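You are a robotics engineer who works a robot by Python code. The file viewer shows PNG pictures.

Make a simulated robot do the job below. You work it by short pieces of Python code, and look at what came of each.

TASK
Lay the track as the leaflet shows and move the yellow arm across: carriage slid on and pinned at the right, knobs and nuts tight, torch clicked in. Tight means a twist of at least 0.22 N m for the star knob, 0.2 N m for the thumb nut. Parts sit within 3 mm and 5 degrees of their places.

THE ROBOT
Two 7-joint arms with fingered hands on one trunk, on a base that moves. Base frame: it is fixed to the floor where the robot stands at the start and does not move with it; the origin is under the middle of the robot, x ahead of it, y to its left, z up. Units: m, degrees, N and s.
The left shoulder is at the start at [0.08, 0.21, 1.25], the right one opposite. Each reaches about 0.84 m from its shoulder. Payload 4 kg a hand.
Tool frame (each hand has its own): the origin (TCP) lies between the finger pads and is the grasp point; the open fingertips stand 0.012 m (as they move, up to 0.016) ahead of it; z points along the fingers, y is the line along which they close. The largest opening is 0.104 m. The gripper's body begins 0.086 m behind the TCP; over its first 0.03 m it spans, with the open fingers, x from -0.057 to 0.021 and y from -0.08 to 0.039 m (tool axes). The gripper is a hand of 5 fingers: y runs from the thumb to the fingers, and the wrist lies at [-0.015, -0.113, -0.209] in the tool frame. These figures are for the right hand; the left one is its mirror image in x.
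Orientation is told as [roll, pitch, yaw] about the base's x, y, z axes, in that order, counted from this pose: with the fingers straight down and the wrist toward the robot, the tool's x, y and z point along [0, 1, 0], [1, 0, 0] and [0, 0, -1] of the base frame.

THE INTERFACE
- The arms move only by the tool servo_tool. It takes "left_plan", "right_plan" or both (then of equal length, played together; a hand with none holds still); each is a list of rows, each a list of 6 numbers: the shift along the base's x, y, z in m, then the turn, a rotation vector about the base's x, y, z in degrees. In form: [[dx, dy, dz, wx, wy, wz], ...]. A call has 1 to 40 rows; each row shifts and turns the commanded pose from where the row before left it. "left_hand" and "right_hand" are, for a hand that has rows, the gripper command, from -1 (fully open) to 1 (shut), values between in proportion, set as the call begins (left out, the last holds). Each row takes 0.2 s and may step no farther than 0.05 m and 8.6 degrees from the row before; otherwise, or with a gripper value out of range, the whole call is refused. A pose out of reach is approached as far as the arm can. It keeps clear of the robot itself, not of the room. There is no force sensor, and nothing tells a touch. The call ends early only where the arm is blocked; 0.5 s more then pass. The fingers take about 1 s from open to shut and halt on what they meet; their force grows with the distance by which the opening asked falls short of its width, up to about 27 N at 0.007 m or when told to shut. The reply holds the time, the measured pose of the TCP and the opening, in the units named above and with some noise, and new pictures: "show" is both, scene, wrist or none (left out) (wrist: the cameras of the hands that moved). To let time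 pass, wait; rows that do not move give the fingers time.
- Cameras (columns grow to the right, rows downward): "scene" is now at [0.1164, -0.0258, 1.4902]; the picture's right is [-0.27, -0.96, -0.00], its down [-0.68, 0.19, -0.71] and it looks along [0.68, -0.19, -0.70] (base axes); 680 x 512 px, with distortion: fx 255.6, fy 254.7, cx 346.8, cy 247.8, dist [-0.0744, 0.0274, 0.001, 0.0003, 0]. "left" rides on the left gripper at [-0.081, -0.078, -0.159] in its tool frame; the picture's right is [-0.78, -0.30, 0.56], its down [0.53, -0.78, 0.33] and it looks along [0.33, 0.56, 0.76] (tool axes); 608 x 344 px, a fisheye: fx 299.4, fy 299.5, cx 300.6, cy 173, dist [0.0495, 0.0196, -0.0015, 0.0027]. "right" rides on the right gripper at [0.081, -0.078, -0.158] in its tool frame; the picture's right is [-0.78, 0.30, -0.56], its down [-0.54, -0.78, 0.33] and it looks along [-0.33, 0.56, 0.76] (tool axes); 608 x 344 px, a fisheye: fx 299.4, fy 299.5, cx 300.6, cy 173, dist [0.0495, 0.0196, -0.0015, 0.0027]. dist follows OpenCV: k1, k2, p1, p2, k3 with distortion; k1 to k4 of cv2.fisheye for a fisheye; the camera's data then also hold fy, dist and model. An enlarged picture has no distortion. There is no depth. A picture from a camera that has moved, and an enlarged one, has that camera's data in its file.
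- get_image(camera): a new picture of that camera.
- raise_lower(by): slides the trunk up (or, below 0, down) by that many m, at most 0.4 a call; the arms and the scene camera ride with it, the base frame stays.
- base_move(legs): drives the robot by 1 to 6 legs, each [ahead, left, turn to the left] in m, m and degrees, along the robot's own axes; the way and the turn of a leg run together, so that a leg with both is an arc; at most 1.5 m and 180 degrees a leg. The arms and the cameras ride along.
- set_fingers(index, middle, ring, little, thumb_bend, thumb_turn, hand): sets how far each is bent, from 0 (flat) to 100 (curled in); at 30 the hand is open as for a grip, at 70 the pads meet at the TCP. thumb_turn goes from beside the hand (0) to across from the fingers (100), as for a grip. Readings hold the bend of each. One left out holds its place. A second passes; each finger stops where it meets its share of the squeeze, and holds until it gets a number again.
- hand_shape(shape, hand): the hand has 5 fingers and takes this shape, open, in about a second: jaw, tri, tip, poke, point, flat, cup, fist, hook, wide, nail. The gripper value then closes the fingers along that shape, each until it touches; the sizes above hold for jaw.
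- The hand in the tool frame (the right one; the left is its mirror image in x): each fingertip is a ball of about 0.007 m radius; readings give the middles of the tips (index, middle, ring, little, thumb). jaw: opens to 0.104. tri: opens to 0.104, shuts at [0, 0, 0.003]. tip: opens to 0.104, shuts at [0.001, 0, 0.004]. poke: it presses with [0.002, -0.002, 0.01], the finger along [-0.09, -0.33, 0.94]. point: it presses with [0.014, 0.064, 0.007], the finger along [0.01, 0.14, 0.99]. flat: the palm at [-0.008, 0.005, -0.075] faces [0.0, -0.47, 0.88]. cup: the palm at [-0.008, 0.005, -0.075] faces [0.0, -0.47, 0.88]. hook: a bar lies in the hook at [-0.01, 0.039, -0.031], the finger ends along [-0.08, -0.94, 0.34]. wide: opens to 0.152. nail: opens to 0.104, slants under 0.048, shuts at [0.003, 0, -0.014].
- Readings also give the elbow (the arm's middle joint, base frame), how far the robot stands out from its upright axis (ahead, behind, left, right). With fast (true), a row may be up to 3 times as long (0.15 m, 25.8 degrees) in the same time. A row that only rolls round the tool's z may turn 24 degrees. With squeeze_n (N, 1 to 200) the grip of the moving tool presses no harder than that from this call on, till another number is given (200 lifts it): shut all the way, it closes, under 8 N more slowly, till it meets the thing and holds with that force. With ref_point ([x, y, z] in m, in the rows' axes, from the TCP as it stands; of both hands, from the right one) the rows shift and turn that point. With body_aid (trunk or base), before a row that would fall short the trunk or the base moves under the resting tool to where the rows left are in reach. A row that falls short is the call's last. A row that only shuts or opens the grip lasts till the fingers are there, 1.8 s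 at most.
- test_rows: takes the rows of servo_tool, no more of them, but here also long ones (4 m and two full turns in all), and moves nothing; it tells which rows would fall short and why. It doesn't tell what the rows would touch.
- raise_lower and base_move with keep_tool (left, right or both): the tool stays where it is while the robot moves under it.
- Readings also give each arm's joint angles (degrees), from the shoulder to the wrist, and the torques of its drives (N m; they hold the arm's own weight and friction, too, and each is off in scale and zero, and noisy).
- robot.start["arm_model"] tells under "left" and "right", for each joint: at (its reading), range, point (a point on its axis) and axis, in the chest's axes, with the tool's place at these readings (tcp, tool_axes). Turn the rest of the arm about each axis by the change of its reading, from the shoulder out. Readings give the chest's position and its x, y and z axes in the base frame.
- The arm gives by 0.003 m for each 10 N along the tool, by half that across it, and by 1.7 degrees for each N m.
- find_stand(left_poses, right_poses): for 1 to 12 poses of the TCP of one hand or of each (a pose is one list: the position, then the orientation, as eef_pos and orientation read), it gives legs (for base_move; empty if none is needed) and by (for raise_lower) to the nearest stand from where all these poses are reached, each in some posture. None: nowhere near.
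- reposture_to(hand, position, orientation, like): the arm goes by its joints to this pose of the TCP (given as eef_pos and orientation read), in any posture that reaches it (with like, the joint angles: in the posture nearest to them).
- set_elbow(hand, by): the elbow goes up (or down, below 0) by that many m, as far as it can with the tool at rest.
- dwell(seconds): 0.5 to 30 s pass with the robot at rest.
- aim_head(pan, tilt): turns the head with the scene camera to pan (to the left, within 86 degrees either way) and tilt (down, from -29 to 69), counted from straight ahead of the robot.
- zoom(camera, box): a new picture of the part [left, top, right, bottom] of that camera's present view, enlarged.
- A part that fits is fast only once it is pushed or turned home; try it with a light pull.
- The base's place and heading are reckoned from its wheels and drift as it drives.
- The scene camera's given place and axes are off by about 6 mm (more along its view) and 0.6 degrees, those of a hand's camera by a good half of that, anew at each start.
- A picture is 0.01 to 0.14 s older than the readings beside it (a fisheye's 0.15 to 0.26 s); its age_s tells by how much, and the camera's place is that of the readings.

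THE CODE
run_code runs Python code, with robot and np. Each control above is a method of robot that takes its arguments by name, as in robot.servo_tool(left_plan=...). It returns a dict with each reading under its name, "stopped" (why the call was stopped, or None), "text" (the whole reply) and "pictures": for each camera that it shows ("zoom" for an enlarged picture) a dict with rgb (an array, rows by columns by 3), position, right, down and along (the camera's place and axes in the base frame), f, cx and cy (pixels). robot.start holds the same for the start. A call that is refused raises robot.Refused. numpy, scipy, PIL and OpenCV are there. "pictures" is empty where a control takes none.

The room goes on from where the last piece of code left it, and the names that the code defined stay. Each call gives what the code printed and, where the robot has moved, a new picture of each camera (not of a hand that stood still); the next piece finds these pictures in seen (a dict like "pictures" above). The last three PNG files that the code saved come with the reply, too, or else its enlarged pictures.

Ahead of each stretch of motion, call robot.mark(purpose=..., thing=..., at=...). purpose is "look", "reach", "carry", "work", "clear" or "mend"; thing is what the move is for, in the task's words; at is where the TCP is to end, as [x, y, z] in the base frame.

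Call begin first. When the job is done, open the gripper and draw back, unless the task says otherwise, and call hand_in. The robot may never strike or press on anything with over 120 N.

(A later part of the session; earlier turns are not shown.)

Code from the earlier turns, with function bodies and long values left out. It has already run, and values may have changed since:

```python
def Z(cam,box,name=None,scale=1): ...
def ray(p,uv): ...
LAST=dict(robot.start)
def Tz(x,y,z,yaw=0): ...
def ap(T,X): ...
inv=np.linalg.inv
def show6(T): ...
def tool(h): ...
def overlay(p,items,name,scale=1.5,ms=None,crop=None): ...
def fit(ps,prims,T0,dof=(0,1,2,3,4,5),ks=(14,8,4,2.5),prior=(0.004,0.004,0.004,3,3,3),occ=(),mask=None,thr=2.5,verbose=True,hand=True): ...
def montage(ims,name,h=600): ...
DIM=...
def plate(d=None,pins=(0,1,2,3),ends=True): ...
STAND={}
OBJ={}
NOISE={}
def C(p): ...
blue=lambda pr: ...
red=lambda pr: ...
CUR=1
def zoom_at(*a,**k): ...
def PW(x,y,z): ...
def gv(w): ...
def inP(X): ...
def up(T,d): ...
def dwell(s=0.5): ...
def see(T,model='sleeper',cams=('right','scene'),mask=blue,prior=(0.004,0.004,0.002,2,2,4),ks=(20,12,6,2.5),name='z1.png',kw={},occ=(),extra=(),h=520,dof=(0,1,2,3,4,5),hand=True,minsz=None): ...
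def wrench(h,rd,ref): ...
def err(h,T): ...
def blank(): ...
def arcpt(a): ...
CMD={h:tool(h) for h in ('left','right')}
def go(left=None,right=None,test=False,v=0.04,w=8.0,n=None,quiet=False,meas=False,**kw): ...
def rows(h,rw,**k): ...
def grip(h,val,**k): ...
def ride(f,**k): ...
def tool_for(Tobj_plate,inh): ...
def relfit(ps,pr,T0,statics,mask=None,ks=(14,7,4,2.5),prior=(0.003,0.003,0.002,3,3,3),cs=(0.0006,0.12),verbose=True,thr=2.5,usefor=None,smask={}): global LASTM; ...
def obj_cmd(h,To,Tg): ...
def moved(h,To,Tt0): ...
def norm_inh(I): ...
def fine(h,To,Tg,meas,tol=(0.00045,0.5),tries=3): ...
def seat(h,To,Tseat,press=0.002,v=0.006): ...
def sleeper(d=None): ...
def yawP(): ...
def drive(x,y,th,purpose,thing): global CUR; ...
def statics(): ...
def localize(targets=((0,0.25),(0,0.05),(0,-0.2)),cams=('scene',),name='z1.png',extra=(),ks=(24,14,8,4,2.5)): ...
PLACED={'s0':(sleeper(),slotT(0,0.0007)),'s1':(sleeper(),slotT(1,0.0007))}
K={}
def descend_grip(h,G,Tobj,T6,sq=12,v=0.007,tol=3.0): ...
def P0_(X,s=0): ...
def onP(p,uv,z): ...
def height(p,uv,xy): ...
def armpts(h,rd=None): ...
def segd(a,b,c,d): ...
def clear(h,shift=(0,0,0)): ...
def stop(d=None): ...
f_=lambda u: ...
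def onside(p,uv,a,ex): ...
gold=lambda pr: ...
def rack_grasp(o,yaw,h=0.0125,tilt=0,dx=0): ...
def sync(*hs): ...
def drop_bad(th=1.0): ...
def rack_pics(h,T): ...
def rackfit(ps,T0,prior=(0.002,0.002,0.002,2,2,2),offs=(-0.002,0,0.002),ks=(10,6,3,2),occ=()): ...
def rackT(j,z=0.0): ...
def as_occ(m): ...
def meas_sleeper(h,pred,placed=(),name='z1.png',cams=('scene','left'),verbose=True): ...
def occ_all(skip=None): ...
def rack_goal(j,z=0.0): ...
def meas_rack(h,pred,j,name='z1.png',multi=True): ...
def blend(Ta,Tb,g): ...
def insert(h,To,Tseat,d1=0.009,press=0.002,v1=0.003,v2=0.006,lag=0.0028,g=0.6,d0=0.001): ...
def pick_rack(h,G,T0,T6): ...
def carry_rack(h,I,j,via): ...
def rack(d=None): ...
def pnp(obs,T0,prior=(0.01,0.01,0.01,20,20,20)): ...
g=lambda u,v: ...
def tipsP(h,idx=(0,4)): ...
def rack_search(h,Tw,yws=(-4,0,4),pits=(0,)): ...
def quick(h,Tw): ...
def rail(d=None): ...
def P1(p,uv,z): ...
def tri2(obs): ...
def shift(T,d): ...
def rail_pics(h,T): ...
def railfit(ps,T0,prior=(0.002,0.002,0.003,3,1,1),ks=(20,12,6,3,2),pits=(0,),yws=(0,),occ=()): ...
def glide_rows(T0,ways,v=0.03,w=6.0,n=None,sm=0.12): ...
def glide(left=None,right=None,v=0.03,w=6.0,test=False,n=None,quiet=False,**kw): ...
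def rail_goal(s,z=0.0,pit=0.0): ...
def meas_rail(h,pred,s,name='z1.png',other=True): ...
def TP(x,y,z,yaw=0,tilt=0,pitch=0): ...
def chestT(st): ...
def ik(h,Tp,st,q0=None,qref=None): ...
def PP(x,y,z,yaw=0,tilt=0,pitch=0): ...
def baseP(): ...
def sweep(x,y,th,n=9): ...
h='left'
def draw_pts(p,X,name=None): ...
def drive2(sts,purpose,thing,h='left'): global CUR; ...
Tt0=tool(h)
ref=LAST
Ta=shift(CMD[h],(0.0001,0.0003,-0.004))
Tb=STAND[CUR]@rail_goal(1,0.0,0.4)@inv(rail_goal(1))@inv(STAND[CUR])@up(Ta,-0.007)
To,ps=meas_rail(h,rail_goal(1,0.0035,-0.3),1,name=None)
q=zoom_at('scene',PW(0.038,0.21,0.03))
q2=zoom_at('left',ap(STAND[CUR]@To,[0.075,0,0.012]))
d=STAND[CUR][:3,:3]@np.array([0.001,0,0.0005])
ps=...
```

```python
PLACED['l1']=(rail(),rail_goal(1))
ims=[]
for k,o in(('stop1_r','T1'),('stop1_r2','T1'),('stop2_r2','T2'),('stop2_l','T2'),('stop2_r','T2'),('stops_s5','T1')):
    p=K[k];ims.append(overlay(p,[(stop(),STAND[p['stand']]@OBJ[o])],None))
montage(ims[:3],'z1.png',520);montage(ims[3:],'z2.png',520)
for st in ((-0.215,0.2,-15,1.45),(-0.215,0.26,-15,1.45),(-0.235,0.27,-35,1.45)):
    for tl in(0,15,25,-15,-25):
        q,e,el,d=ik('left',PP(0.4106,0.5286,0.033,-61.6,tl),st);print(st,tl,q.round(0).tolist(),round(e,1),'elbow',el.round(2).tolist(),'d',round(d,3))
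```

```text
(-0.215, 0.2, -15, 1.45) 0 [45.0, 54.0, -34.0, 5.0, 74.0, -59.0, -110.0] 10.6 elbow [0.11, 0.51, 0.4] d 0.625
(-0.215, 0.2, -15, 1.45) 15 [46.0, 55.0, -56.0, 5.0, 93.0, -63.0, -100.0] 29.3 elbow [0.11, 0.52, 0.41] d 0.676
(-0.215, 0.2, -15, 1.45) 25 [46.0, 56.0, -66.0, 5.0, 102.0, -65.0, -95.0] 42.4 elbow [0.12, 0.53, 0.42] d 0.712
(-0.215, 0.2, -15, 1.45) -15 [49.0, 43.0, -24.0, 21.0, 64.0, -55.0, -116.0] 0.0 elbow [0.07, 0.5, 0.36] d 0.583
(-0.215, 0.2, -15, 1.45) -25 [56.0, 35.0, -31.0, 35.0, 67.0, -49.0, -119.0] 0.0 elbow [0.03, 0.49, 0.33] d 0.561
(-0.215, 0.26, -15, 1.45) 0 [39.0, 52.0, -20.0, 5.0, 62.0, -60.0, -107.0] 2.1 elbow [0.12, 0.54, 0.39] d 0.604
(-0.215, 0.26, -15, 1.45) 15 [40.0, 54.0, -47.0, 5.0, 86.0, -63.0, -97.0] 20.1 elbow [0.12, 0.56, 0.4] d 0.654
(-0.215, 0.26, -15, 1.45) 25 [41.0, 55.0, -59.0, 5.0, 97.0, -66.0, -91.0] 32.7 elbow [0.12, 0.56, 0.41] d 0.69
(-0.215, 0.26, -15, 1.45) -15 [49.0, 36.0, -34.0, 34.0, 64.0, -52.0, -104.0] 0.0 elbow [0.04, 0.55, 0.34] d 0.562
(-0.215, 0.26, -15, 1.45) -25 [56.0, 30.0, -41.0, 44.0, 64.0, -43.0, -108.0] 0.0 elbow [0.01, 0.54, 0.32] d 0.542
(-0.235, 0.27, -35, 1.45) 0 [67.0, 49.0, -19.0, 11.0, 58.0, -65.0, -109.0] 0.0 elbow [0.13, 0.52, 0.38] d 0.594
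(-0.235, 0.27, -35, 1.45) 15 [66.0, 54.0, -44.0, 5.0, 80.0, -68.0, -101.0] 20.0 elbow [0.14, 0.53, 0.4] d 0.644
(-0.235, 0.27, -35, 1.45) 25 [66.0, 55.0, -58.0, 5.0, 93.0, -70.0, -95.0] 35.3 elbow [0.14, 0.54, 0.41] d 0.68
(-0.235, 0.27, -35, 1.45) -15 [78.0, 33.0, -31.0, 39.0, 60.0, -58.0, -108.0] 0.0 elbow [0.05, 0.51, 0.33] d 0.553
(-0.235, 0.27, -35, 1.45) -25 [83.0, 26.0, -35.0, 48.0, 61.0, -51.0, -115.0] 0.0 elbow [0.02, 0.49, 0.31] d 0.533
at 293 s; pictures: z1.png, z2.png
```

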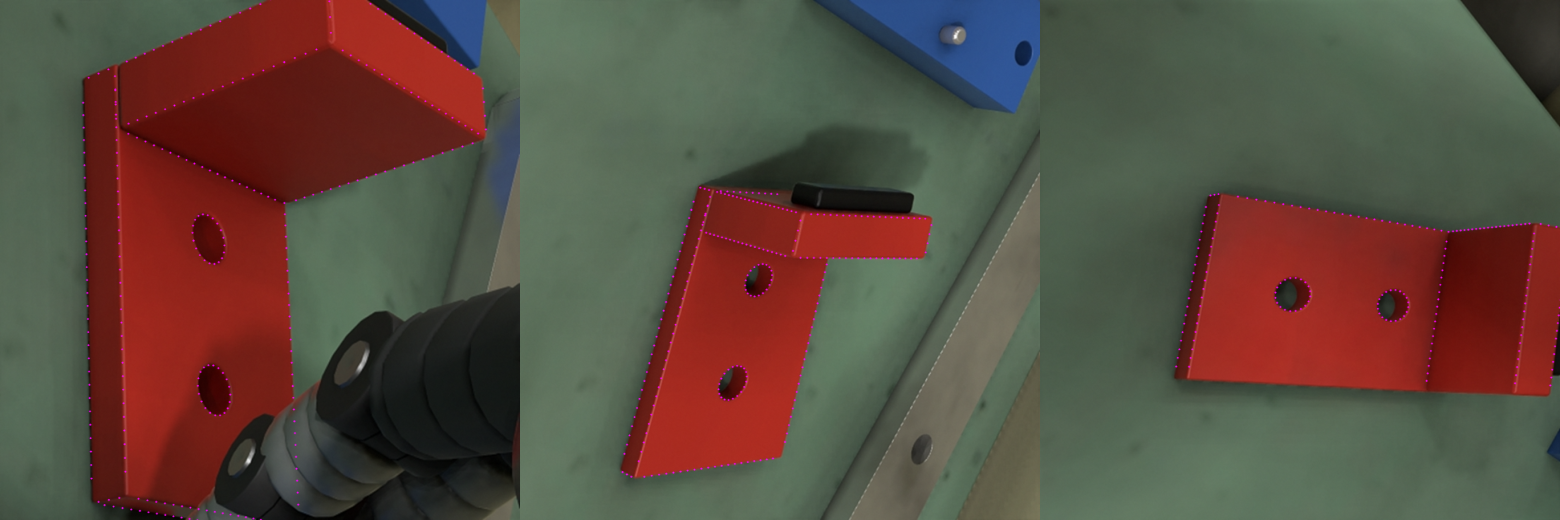

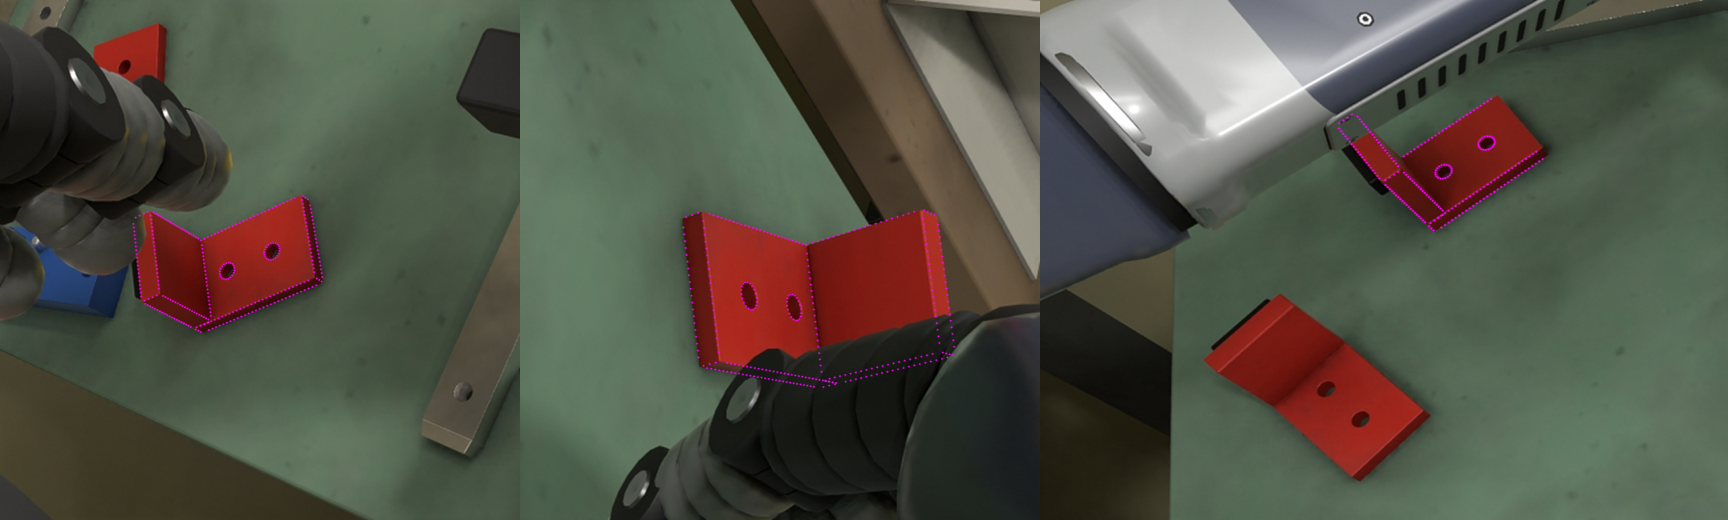

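```python
p=K['stop1_r2'];Tq=STAND[p['stand']]@OBJ['T1'];q=C(p);k=608/520
for uv in((806,208),(912,211),(795,207)):
    d=ray(q,np.array([[(uv[0]-520)*k,uv[1]*k]]))[0]@Tq[:3,:3];o=ap(inv(Tq),q['position']);print((o+d*(DIM['t1']-o[0])/d[0]).round(4))
for uv in((808,190),(913,195)):
    d=ray(q,np.array([[(uv[0]-520)*k,uv[1]*k]]))[0]@Tq[:3,:3];o=ap(inv(Tq),q['position']);print((o+d*(0.048-o[2])/d[2]).round(4))
robot.mark(purpose='reach',thing='stop',at=list(PW(0.41,0.53,0.033)))
ride(robot.raise_lower,by=0.11)
B_=(-0.218,0.245,-15);sweep(*B_)
drive2([B_],'reach','stop')
print(clear('left'),clear('right'))
ps=localize(targets=((0.0,0.28),(0.03,0.12),(0.0,-0.05)),cams=('scene',))
```

```text
[0.0524 0.0135 0.0395]
[ 0.0524 -0.0298  0.0353]
[0.0524 0.0164 0.0383]
[0.0581 0.0208 0.048 ]
[ 0.0584 -0.0175  0.048 ]
stopped None base [0.2747, -0.4066, -18.9] chest z 1.459
left {'upper': 0.091, 'fore': 0.096, 'hand': 0.306, 'cam': 0.335, 'tips': 0.318} tcp ends [0.251 0.147 0.184] elbow [0.101 0.477 0.367]
right {'upper': 0.252, 'fore': 0.163, 'hand': 0.133, 'cam': 0.215, 'tips': 0.1} tcp ends [ 0.128 -0.164  0.185] elbow [-0.205  0.029  0.298]
stopped None base [0.5772, -0.2245, -33.7] chest z 1.4591
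{'upper': np.float64(0.094), 'fore': np.float64(0.099), 'hand': np.float64(0.305), 'cam': np.float64(0.402), 'tips': np.float64(0.319)} {'upper': np.float64(0.37), 'fore': np.float64(0.321), 'hand': np.float64(0.312), 'cam': np.float64(0.401), 'tips': np.float64(0.279)}
fit [('scene', 169, 0.18), ('scene', 241, 0.2), ('scene', 215, 0.22)] sd [0.03, 0.05, 0.01] moved [0.57, -0.71, 0.0, 0.0, 0.0, -0.01]
fit [('scene', 190, 0.56), ('scene', 271, 0.59), ('scene', 240, 0.58)] sd [0.05, 0.06, 0.21, 0.02, 0.02, 0.01] moved [-0.96, -0.57, 3.36, 0.03, -0.03, 0.04]
base in plate frame [-0.2125  0.2445] -14.928073790759349
at 299 s; pictures: scene, right, left, z1.png
```

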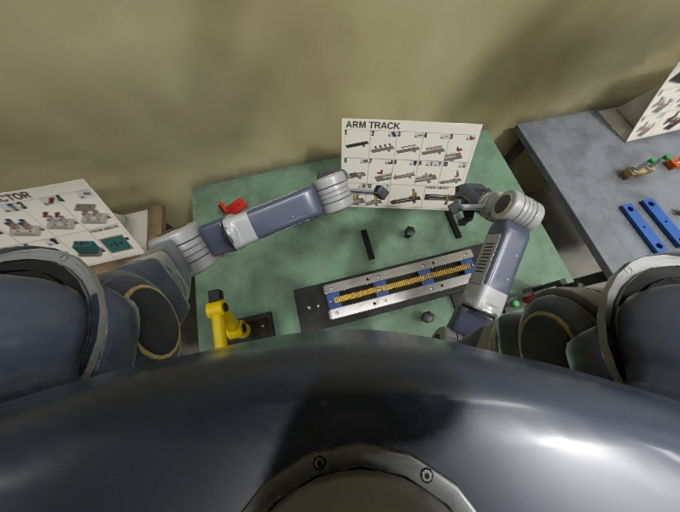

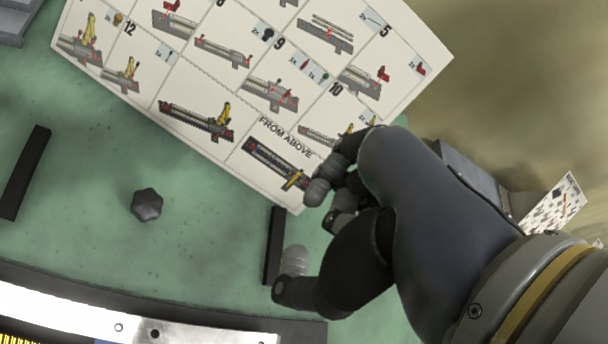

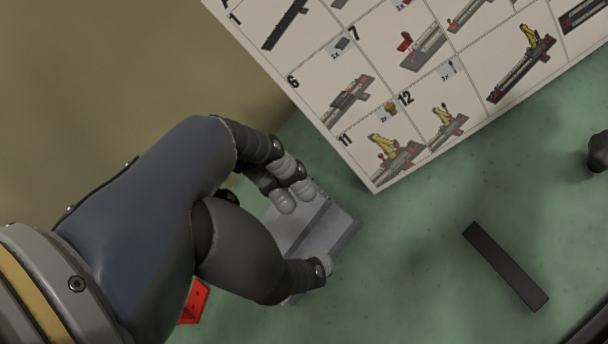

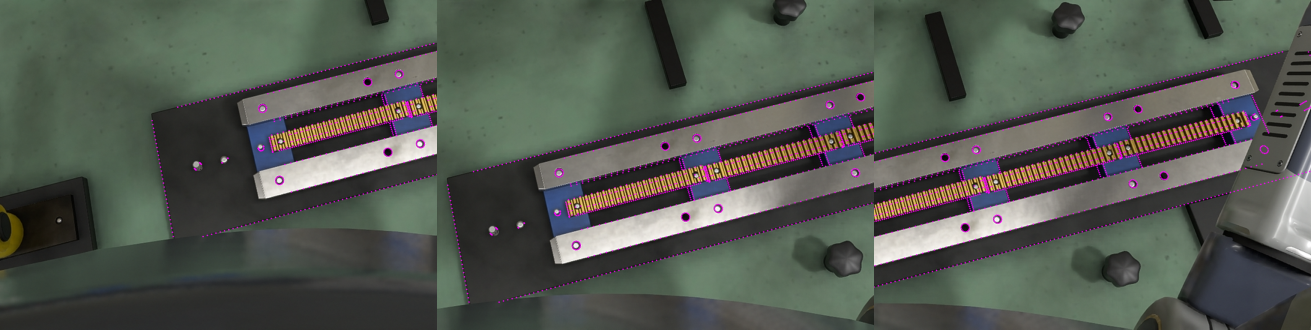

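```python
print({k:round(v[2,3],4) for k,v in STAND.items()} if isinstance(STAND,dict) else [round(v[2,3],4) for v in STAND])
def xf(pr,T):
    out=[]
    for m in pr:
        if m[0]=='circ': out.append(('circ',tuple(ap(T,m[1])),m[2],m[3]))
    return out
def track_model():
    return plate()+xf(rail(),rail_goal(1))+xf(rail(),rail_goal(-1))
def localize(targets=((0,0.25),(0,0.05),(0,-0.2)),cams=('scene',),name='z1.png',extra=(),ks=(24,14,8,4,2.5),ps=None):
    ps=ps or [zoom_at(c,PW(x,y,0),minsz=1.3) for c in cams for x,y in targets]+list(extra)
    occ=[(STAND[CUR]@T,m) for m,T in PLACED.values()]
    T=fit(ps,plate(),STAND[CUR],dof=(0,1,5),ks=ks,prior=(0.01,0.01,0.01,1,1,1),occ=occ)
    STAND[CUR]=T
    if name: montage([overlay(p,[(m,T@t) for m,t in statics()],None) for p in ps[:3]],name,330)
    b=LAST['robot x, y, heading'];print('base in plate frame',inP([b[0],b[1],0])[:2],b[2]-yawP())
    return ps
STAND[CUR]=STAND[CUR-1].copy();localize(ps=ps,name=None)
DIM.update(bx=0.0575,bz0=0.034,bz1=0.049,bw=0.019)
def stop_grasp(T,thumb_on_bumper,tilt,h=0.0455):
    y=np.degrees(np.arctan2(T[1,0],T[0,0]))+(180 if thumb_on_bumper else 0);c=ap(T,[(DIM['tu']+DIM['bx'])/2,0,h])
    return TP(c[0],c[1],c[2],y,tilt)
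G1=stop_grasp(OBJ['T1'],True,-20);H1=up(G1,0.03)
robot.mark(purpose='reach',thing='stop',at=list(G1[:3,3]))
if glide(left=[TP(0.33,0.36,0.16,-35,-8),up(H1,0.03),H1],v=0.04,w=8,left_hand=gv(0.045)):
    dwell();print(clear('left'))
    T0=STAND[CUR]@OBJ['T1'];T6,ps=see(T0,'stop',cams=('left','scene'),mask=red)
    print((ap(inv(T6),ap(tool('left'),np.array(LAST['left_fingertips'])))*1000).round(1)[[0,1,4]])
```

```text
{0: np.float64(0.861), 1: np.float64(0.8622), 2: np.float64(0.8616), 3: np.float64(0.8613), 4: np.float64(0.8619), 5: np.float64(0.861), 6: np.float64(0.8611), 7: np.float64(0.8645)}
fit [('scene', 169, 0.18), ('scene', 241, 0.2), ('scene', 215, 0.22)] sd [0.03, 0.05, 0.01] moved [0.57, -0.71, 0.0, 0.0, 0.0, -0.01]
base in plate frame [-0.2132  0.2443] -14.883779415756216
left 15 rows t 303.4 err [-0.67, 0.81, -1.59, -0.03, -0.12, 0.23] w 0.0428 q [56.0, 69.0, -144.0, 44.2, 21.3, 23.5, 36.8] elbow [0.12, 0.623, 0.508]
{'upper': np.float64(0.251), 'fore': np.float64(0.175), 'hand': np.float64(0.187), 'cam': np.float64(0.141), 'tips': np.float64(0.246)}
fit [('left', 280, 0.27), ('scene', 120, 1.87)] sd [0.04, 0.05, 0.07, 0.05, 0.02, 0.02] moved [1.72, 1.37, 0.15, 0.5, 0.18, -0.17]
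[[ 18.    6.5  66.8]
 [ 20.8 -10.6  73.1]
 [ 79.   -1.5  70.9]]
at 304 s; pictures: scene, left, z1.png
```

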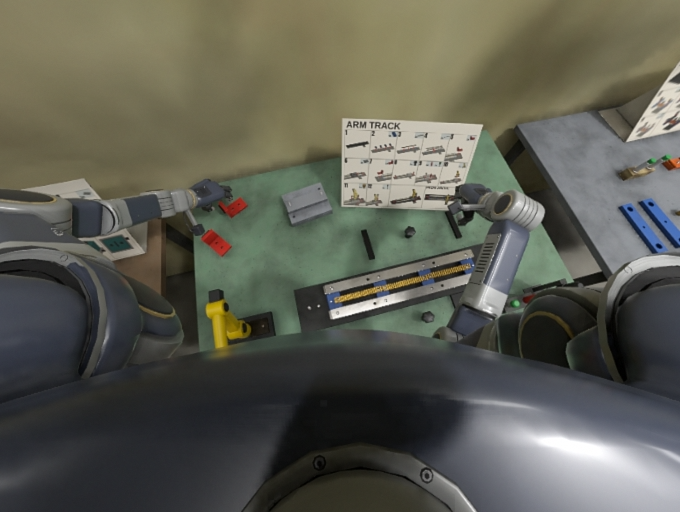

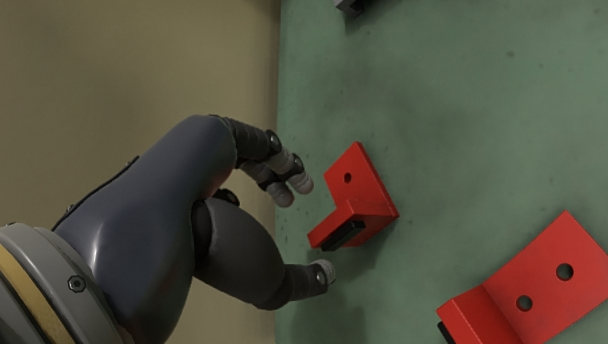

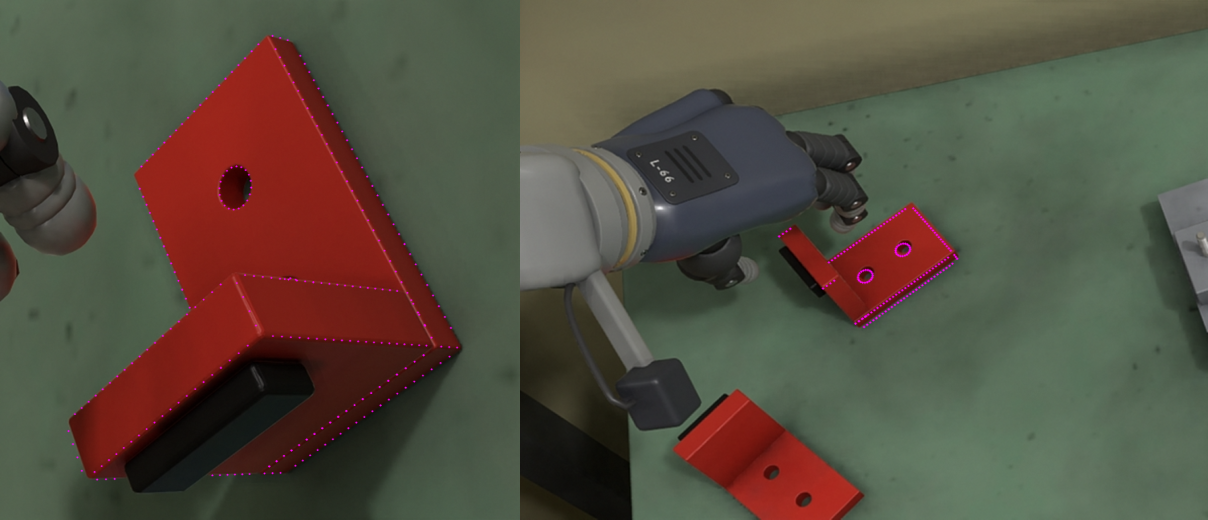

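```python
h='left'
T6=fit(ps[:1],stop(),T6,mask=red,ks=(6,3,2),prior=(0.002,0.002,0.002,1,1,1))
p=ps[0];q=C(p);k=608/520
for uv,x in(((272,361),DIM['t1']),((300,361),DIM['t1'])):
    d=ray(q,np.array([[uv[0]*k,uv[1]*k]]))[0]@T6[:3,:3];o=ap(inv(T6),q['position']);print('bumper',(o+d*(x-o[0])/d[0]).round(4))
def tips_in(T,h): return (ap(inv(T),ap(tool(h),np.array(LAST[h+'_fingertips'])))*1000).round(1)[[0,1,4]]
tp=tips_in(T6,h);mid=((tp[0]+tp[1])/2+tp[2])/2/1000
d=T6[:3,:3]@(np.array([(DIM['tu']+DIM['bx'])/2,0,0.0425])-mid);print(d)
Gd=CMD[h].copy();Gd[:3,3]+=d
ref=LAST;go(left=[up(Gd,0.02),Gd],v=0.008);print(tips_in(T6,h).tolist(),wrench(h,LAST,ref)[0].round(1))
if abs(err(h,Gd)[:3]).max()<3:
    grip(h,1,squeeze_n=16);print(tips_in(T6,h).tolist())
    robot.mark(purpose='carry',thing='stop',at=list(PW(0,-0.256,0.046)))
    glide(left=up(CMD[h],0.085),v=0.02);dwell();print(clear(h))
    T7,ps=see(up(T6,0.085),'stop',cams=('left',),mask=red,ks=(30,16,8,4,2),prior=(0.003,0.003,0.002,3,3,3));IS=inv(tool(h))@T7
    print(tips_in(T7,h).tolist(),show6(inv(STAND[CUR])@T7))
```

```text
fit [('left', 273, 0.26)] sd [0.04, 0.05, 0.07, 0.05, 0.02, 0.02] moved [0.04, 0.06, 0.05, 0.08, -0.01, -0.0]
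bumper [0.0524 0.0168 0.0422]
bumper [0.0524 0.0171 0.0359]
[-0.0019 -0.0002 -0.0279]
left t 305.3 err [-1.01, 0.25, -0.48, -0.04, -0.12, 0.13] w 0.0428 q [56.0, 62.7, -137.9, 37.4, 10.8, 25.1, 40.4] elbow [0.111, 0.611, 0.473]
[[17.6, 8.7, 40.0], [20.4, -8.4, 46.3], [78.6, 0.6, 44.1]] [ 7.2  3.7 -4.7]
grip 0.0137 [65.0, 65.0, 99.0, 99.0, 66.0, 100.0] [[-8.2, 14.0, 3.8], [10.0, 13.6, 3.9], [25.5, -6.6, -61.4], [35.3, -7.8, -65.3], [0.1, -13.5, 2.6]]
[[34.3, 8.0, 40.4], [34.8, -9.1, 46.7], [61.8, 0.8, 44.4]]
left 8 rows t 309.1 err [-0.03, 0.48, -0.68, 0.05, -0.08, 0.23] w 0.0137 q [62.7, 77.1, -137.4, 58.1, 0.5, 18.6, 53.3] elbow [0.102, 0.654, 0.548]
{'upper': np.float64(0.287), 'fore': np.float64(0.204), 'hand': np.float64(0.207), 'cam': np.float64(0.145), 'tips': np.float64(0.24)}
fit [('left', 238, 0.37)] sd [0.05, 0.05, 0.07, 0.05, 0.02, 0.03] moved [-1.57, -1.64, -1.68, -0.03, -1.05, 0.99]
[[36.3, 8.3, 41.0], [36.7, -8.8, 47.3], [63.8, 0.6, 44.6]] [433.03, 487.45, 72.68, 0.41, -0.98, 119.2]
at 310 s; pictures: scene, left, z1.png
```

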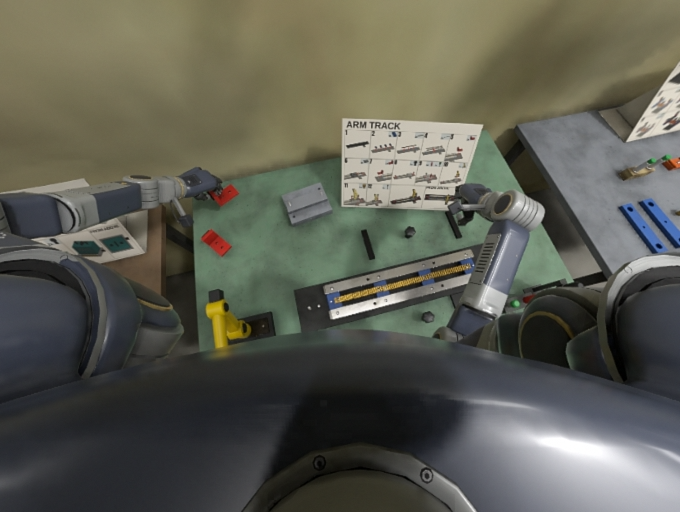

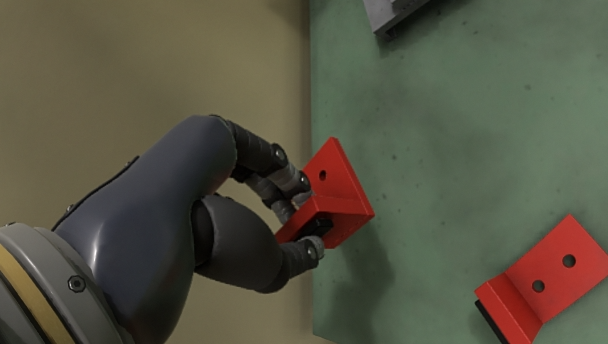

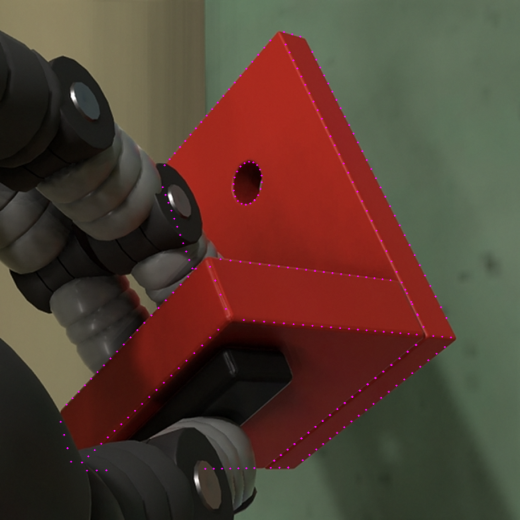

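```python
def stop_goal(s,z=0.0): return Tz(0,s*DIM['sy'],0.0004+z,-90*s)
wy=[tool_for(T,IS) for T in (Tz(0.33,0.33,0.092,105),Tz(0.185,0.105,0.07,90))]
robot.mark(purpose='carry',thing='stop',at=list(tool_for(stop_goal(-1),IS)[:3,3]))
if glide(left=wy,v=0.04):
    P_=(-0.40,-0.17,-15);print(clear('left'));sweep(*P_)
blank()
```

```text
left 14 rows t 313.5 err [0.13, -0.01, -0.84, -0.13, -0.28, 0.31] w 0.0135 q [31.8, 64.9, -133.0, 94.1, -0.4, -27.2, 46.1] elbow [0.172, 0.519, 0.481]
{'upper': np.float64(0.22), 'fore': np.float64(0.16), 'hand': np.float64(0.183), 'cam': np.float64(0.214), 'tips': np.float64(0.282)}
left {'upper': 0.214, 'fore': 0.16, 'hand': 0.108, 'cam': 0.186, 'tips': 0.1} tcp ends [-0.004 -0.26   0.116] elbow [-0.014  0.104  0.481]
right {'upper': 0.202, 'fore': 0.133, 'hand': 0.105, 'cam': 0.138, 'tips': 0.067} tcp ends [-0.059 -0.58   0.185] elbow [-0.395 -0.384  0.299]
at 314 s; pictures: scene, left, z0.png
```

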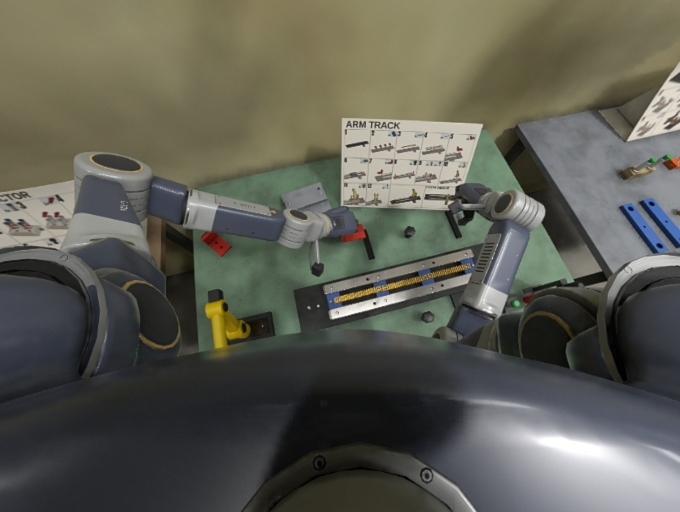

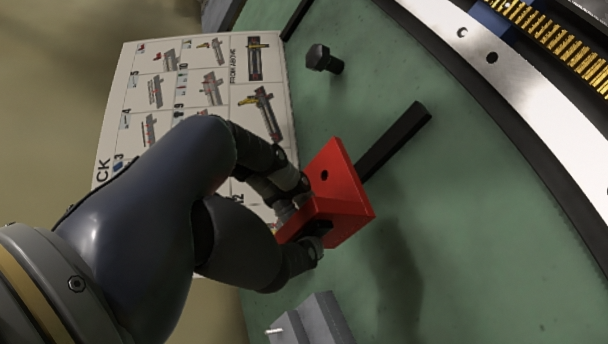

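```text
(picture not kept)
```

```python
drive2([P_],'carry','stop')
ps=localize(targets=((0.0,0.28),(0.0,0.0),(0.0,-0.3)),cams=('scene',),name=None)
def meas_stop(h,pred,s,name='z1.png',other=True,ks=(16,10,5,3,2)):
    Tw=STAND[CUR]@pred;NOISE.pop((LAST['t'],h),None);o='right' if h=='left' else 'left'
    ps=[zoom_at(h,ap(Tw,[[-0.022,-0.03,0],[0.055,0.03,0.05],[-0.022,0.03,0],[0.055,-0.03,0]]),minsz=1.5),zoom_at('scene',PW(0,s*0.27,0.02)),zoom_at(h,PW(-0.03,s*0.27,0.0),minsz=2.2)]
    if other: ps.append(zoom_at(o,PW(0,s*0.29,0.02),minsz=1.2))
    T=fit(ps[:1],stop(),Tw,mask=red,ks=(16,8,4,2),prior=(0.003,0.003,0.002,2,2,2),verbose=False)
    st=statics()
    To=relfit(ps,stop(),inv(STAND[CUR])@T,st,mask=red,ks=ks,kobj=10,smask={i:(blue if k[0]=='s' else gold) for i,k in enumerate(['p']+list(PLACED)) if i and k[0] in 'sr'},prior=(0.002,0.002,0.002,2,2,2),verbose=False)
    if name: montage([overlay(p,[(stop(),STAND[CUR]@To)]+[(a,STAND[CUR]@b) for a,b in st],None) for p in ([ps[2],ps[1]]+ps[3:])],name,500)
    print('  off',show6(inv(stop_goal(s))@To));return To,ps
if glide(left=[tool_for(stop_goal(-1,0.05),IS),tool_for(stop_goal(-1,0.028),IS)],v=0.012):
    dwell();To,ps=meas_stop(h,inv(STAND[CUR])@tool(h)@IS,-1)
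```

```text
stopped None base [0.2641, -0.5593, -33.8] chest z 1.4581
fit [('scene', 213, 0.25), ('scene', 253, 0.11), ('scene', 139, 0.07)] sd [0.02, 0.09, 0.01] moved [1.41, -0.07, -0.0, 0.0, 0.0, -0.06]
base in plate frame [-0.4028 -0.174 ] -14.924191129049234
left 7 rows t 319.8 err [-0.28, -1.32, -0.64, -0.33, -0.28, 0.47] w 0.0135 q [33.8, 57.5, -133.3, 86.3, -6.1, -23.1, 45.2] elbow [-0.031, 0.108, 0.447]
  off [-1.23, -1.31, 26.5, 0.07, -0.36, -0.32]
at 320 s; pictures: scene, right, left, z1.png
```

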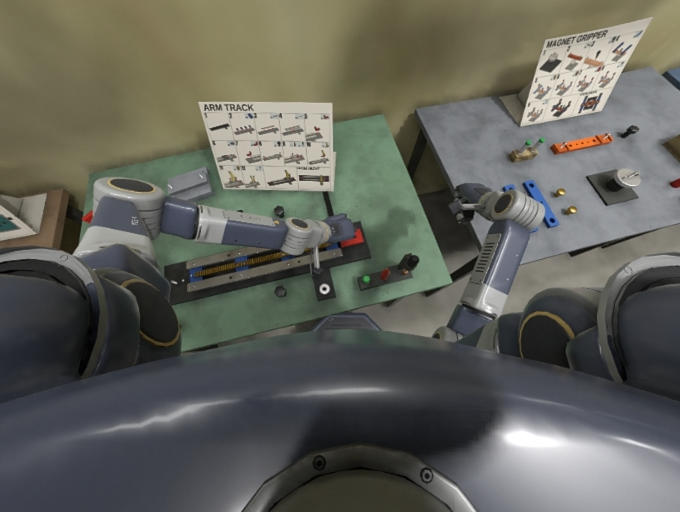

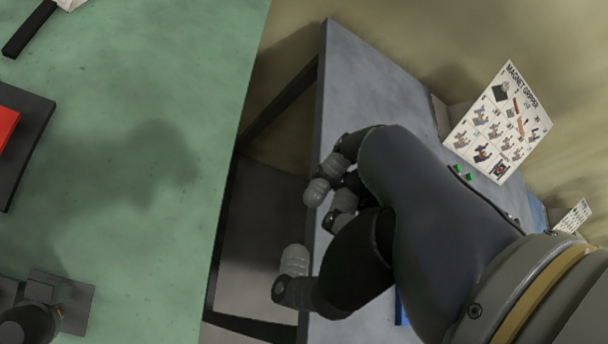

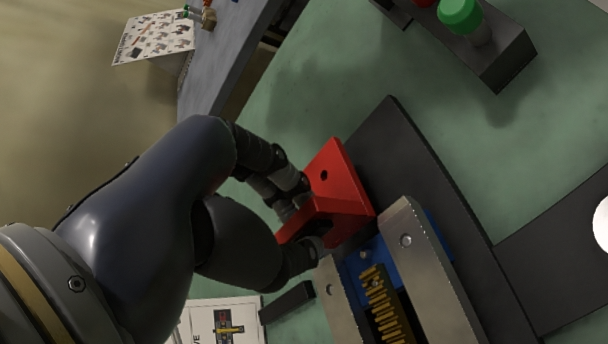

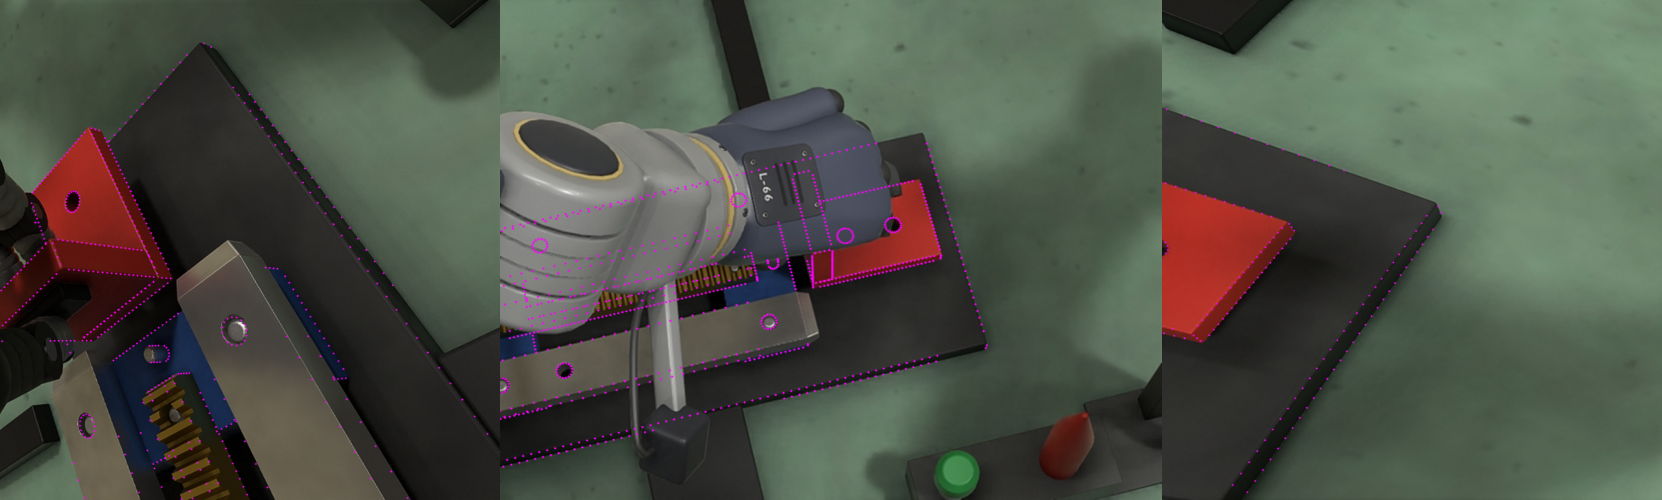

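```python
print([m for m in plate() if m[0] in('cyl','circ') and abs(m[1][1])>0.27 and m[1][1]<0])
Tt0=tool(h);ref=LAST
Ta=obj_cmd(h,To,stop_goal(-1,0.0255))
go(left=[Ta,up(Ta,-0.012)],v=0.002,w=0.5);dwell();print(wrench(h,LAST,ref)[0].round(1))
To,ps=meas_stop(h,moved(h,To,Tt0),-1)
```

```text
[('cyl', (0, -0.2765823829100407, 0.001), 0.005, 0.0038890548562864856, 3), ('cyl', (0, -0.3050336521150936, 0.002), 0.017, 0.004, 6)]
left t 322.4 err [0.04, -0.76, -1.11, 0.23, -0.11, 0.05] w 0.0129 q [34.4, 54.9, -133.2, 83.7, -8.0, -21.9, 44.8] elbow [-0.038, 0.109, 0.433]
[-0.4  2.6  0.1]
  off [0.34, 0.31, 12.04, -0.17, -0.82, -0.1]
at 323 s; pictures: scene, left, z1.png
```

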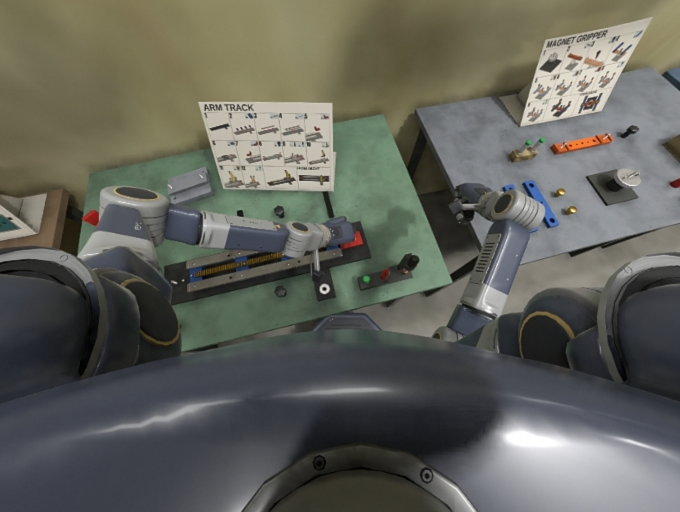

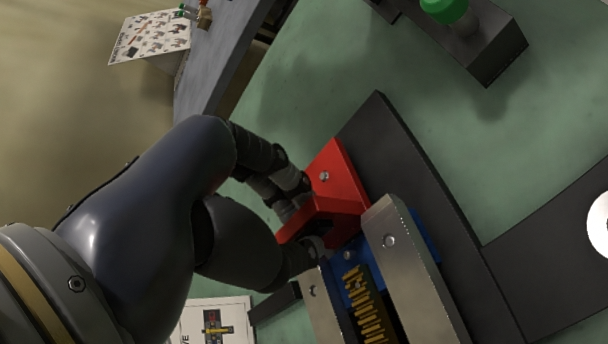

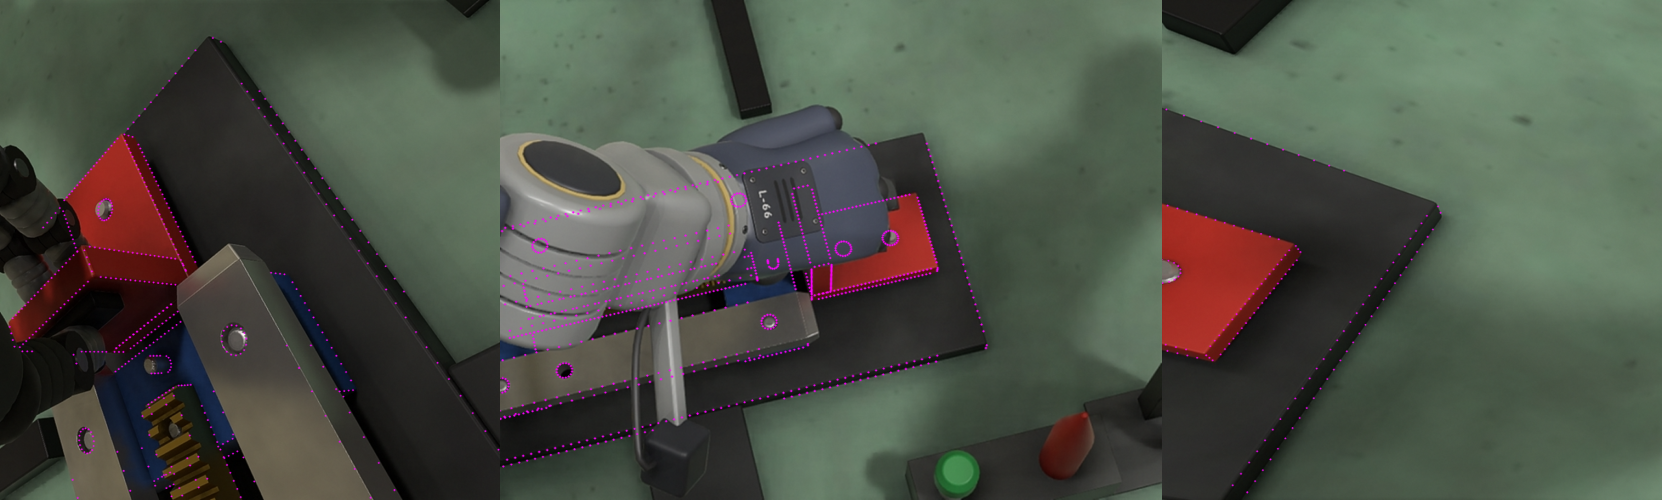

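```python
Tt0=tool(h)
go(left=shift(CMD[h],(0,-0.0002,-0.0142)),v=0.003);dwell();print(wrench(h,LAST,ref)[0].round(1))
To,ps=meas_stop(h,moved(h,To,Tt0),-1)
```

```text
left t 324.4 err [0.41, -0.75, -0.21, -0.27, -0.01, 0.65] w 0.0129 q [35.3, 52.0, -132.6, 80.7, -10.2, -20.3, 44.6] elbow [-0.049, 0.109, 0.425]
[ 2.4 -0.5 -0.8]
  off [-0.24, -0.62, 0.15, 0.04, 0.48, 0.47]
at 325 s; pictures: scene, left, z1.png
```

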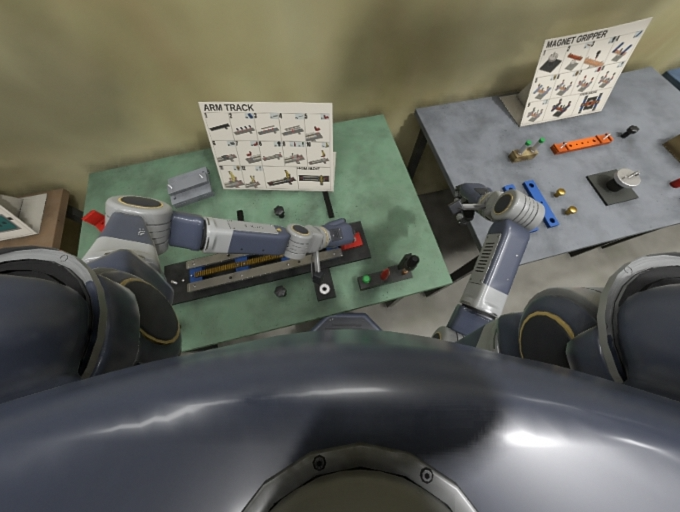

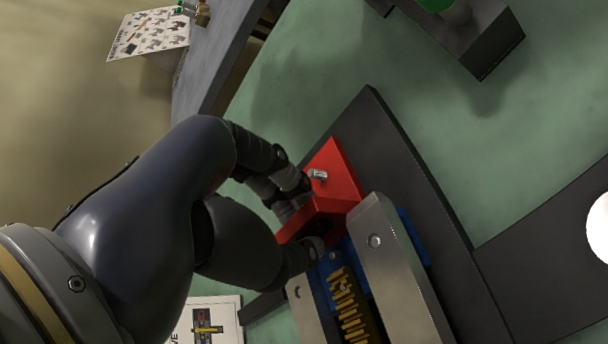

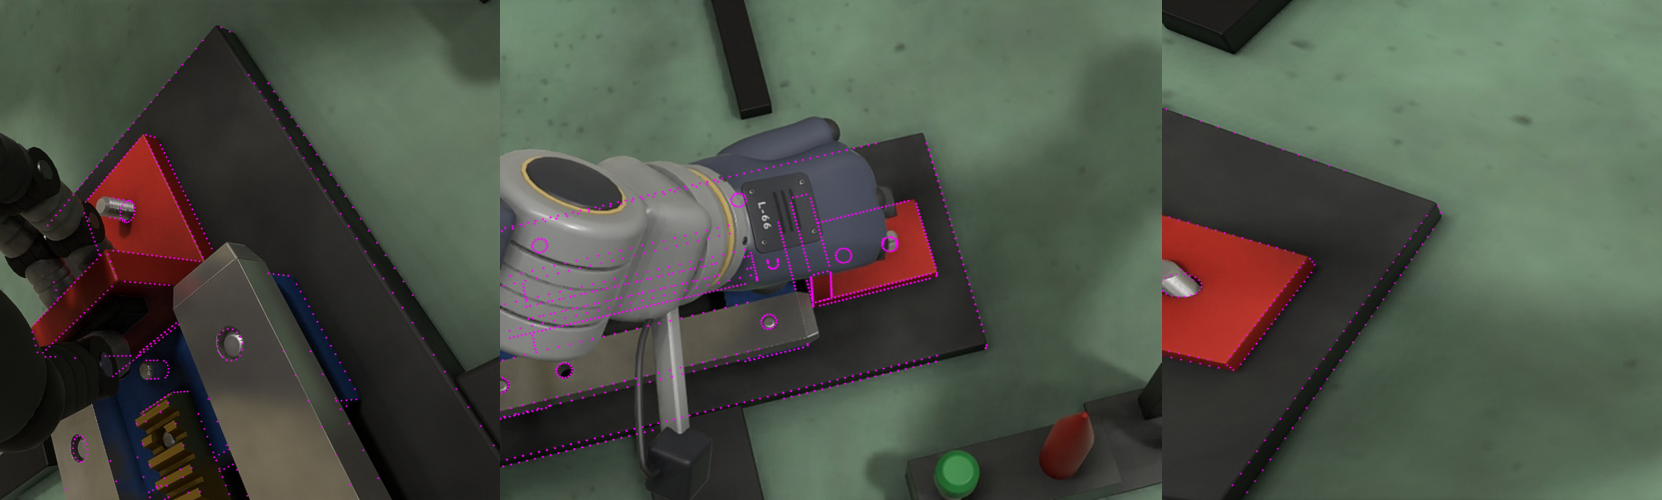

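```python
PLACED['t0']=(stop(),stop_goal(-1))
K['car_s8']=zoom_at('scene',PW(0.355,0.22,0.02))
K['holder_l8']=zoom_at('left',PW(-0.146,-0.31,0.03),minsz=1.2);K['holder_s8']=zoom_at('scene',PW(-0.146,-0.37,0.06));K['holder_r8']=zoom_at('right',PW(-0.146,-0.43,0.06),minsz=1.5);K['bush_s8']=zoom_at('scene',PW(-0.137,-0.172,0.01));K['knob2_s8']=zoom_at('scene',PW(-0.116,-0.036,0.015))
montage([K[k]['rgb'] for k in('car_s8','car_s5')],'z1.png',620)
montage([K[k]['rgb'] for k in('car_l5','car_l','car_r')],'z2.png',560)
montage([K[k]['rgb'] for k in('car_l2','car_s','leaf_r5')],'z3.png',560)
```

```text
at 325 s; pictures: z1.png, z2.png, z3.png
```

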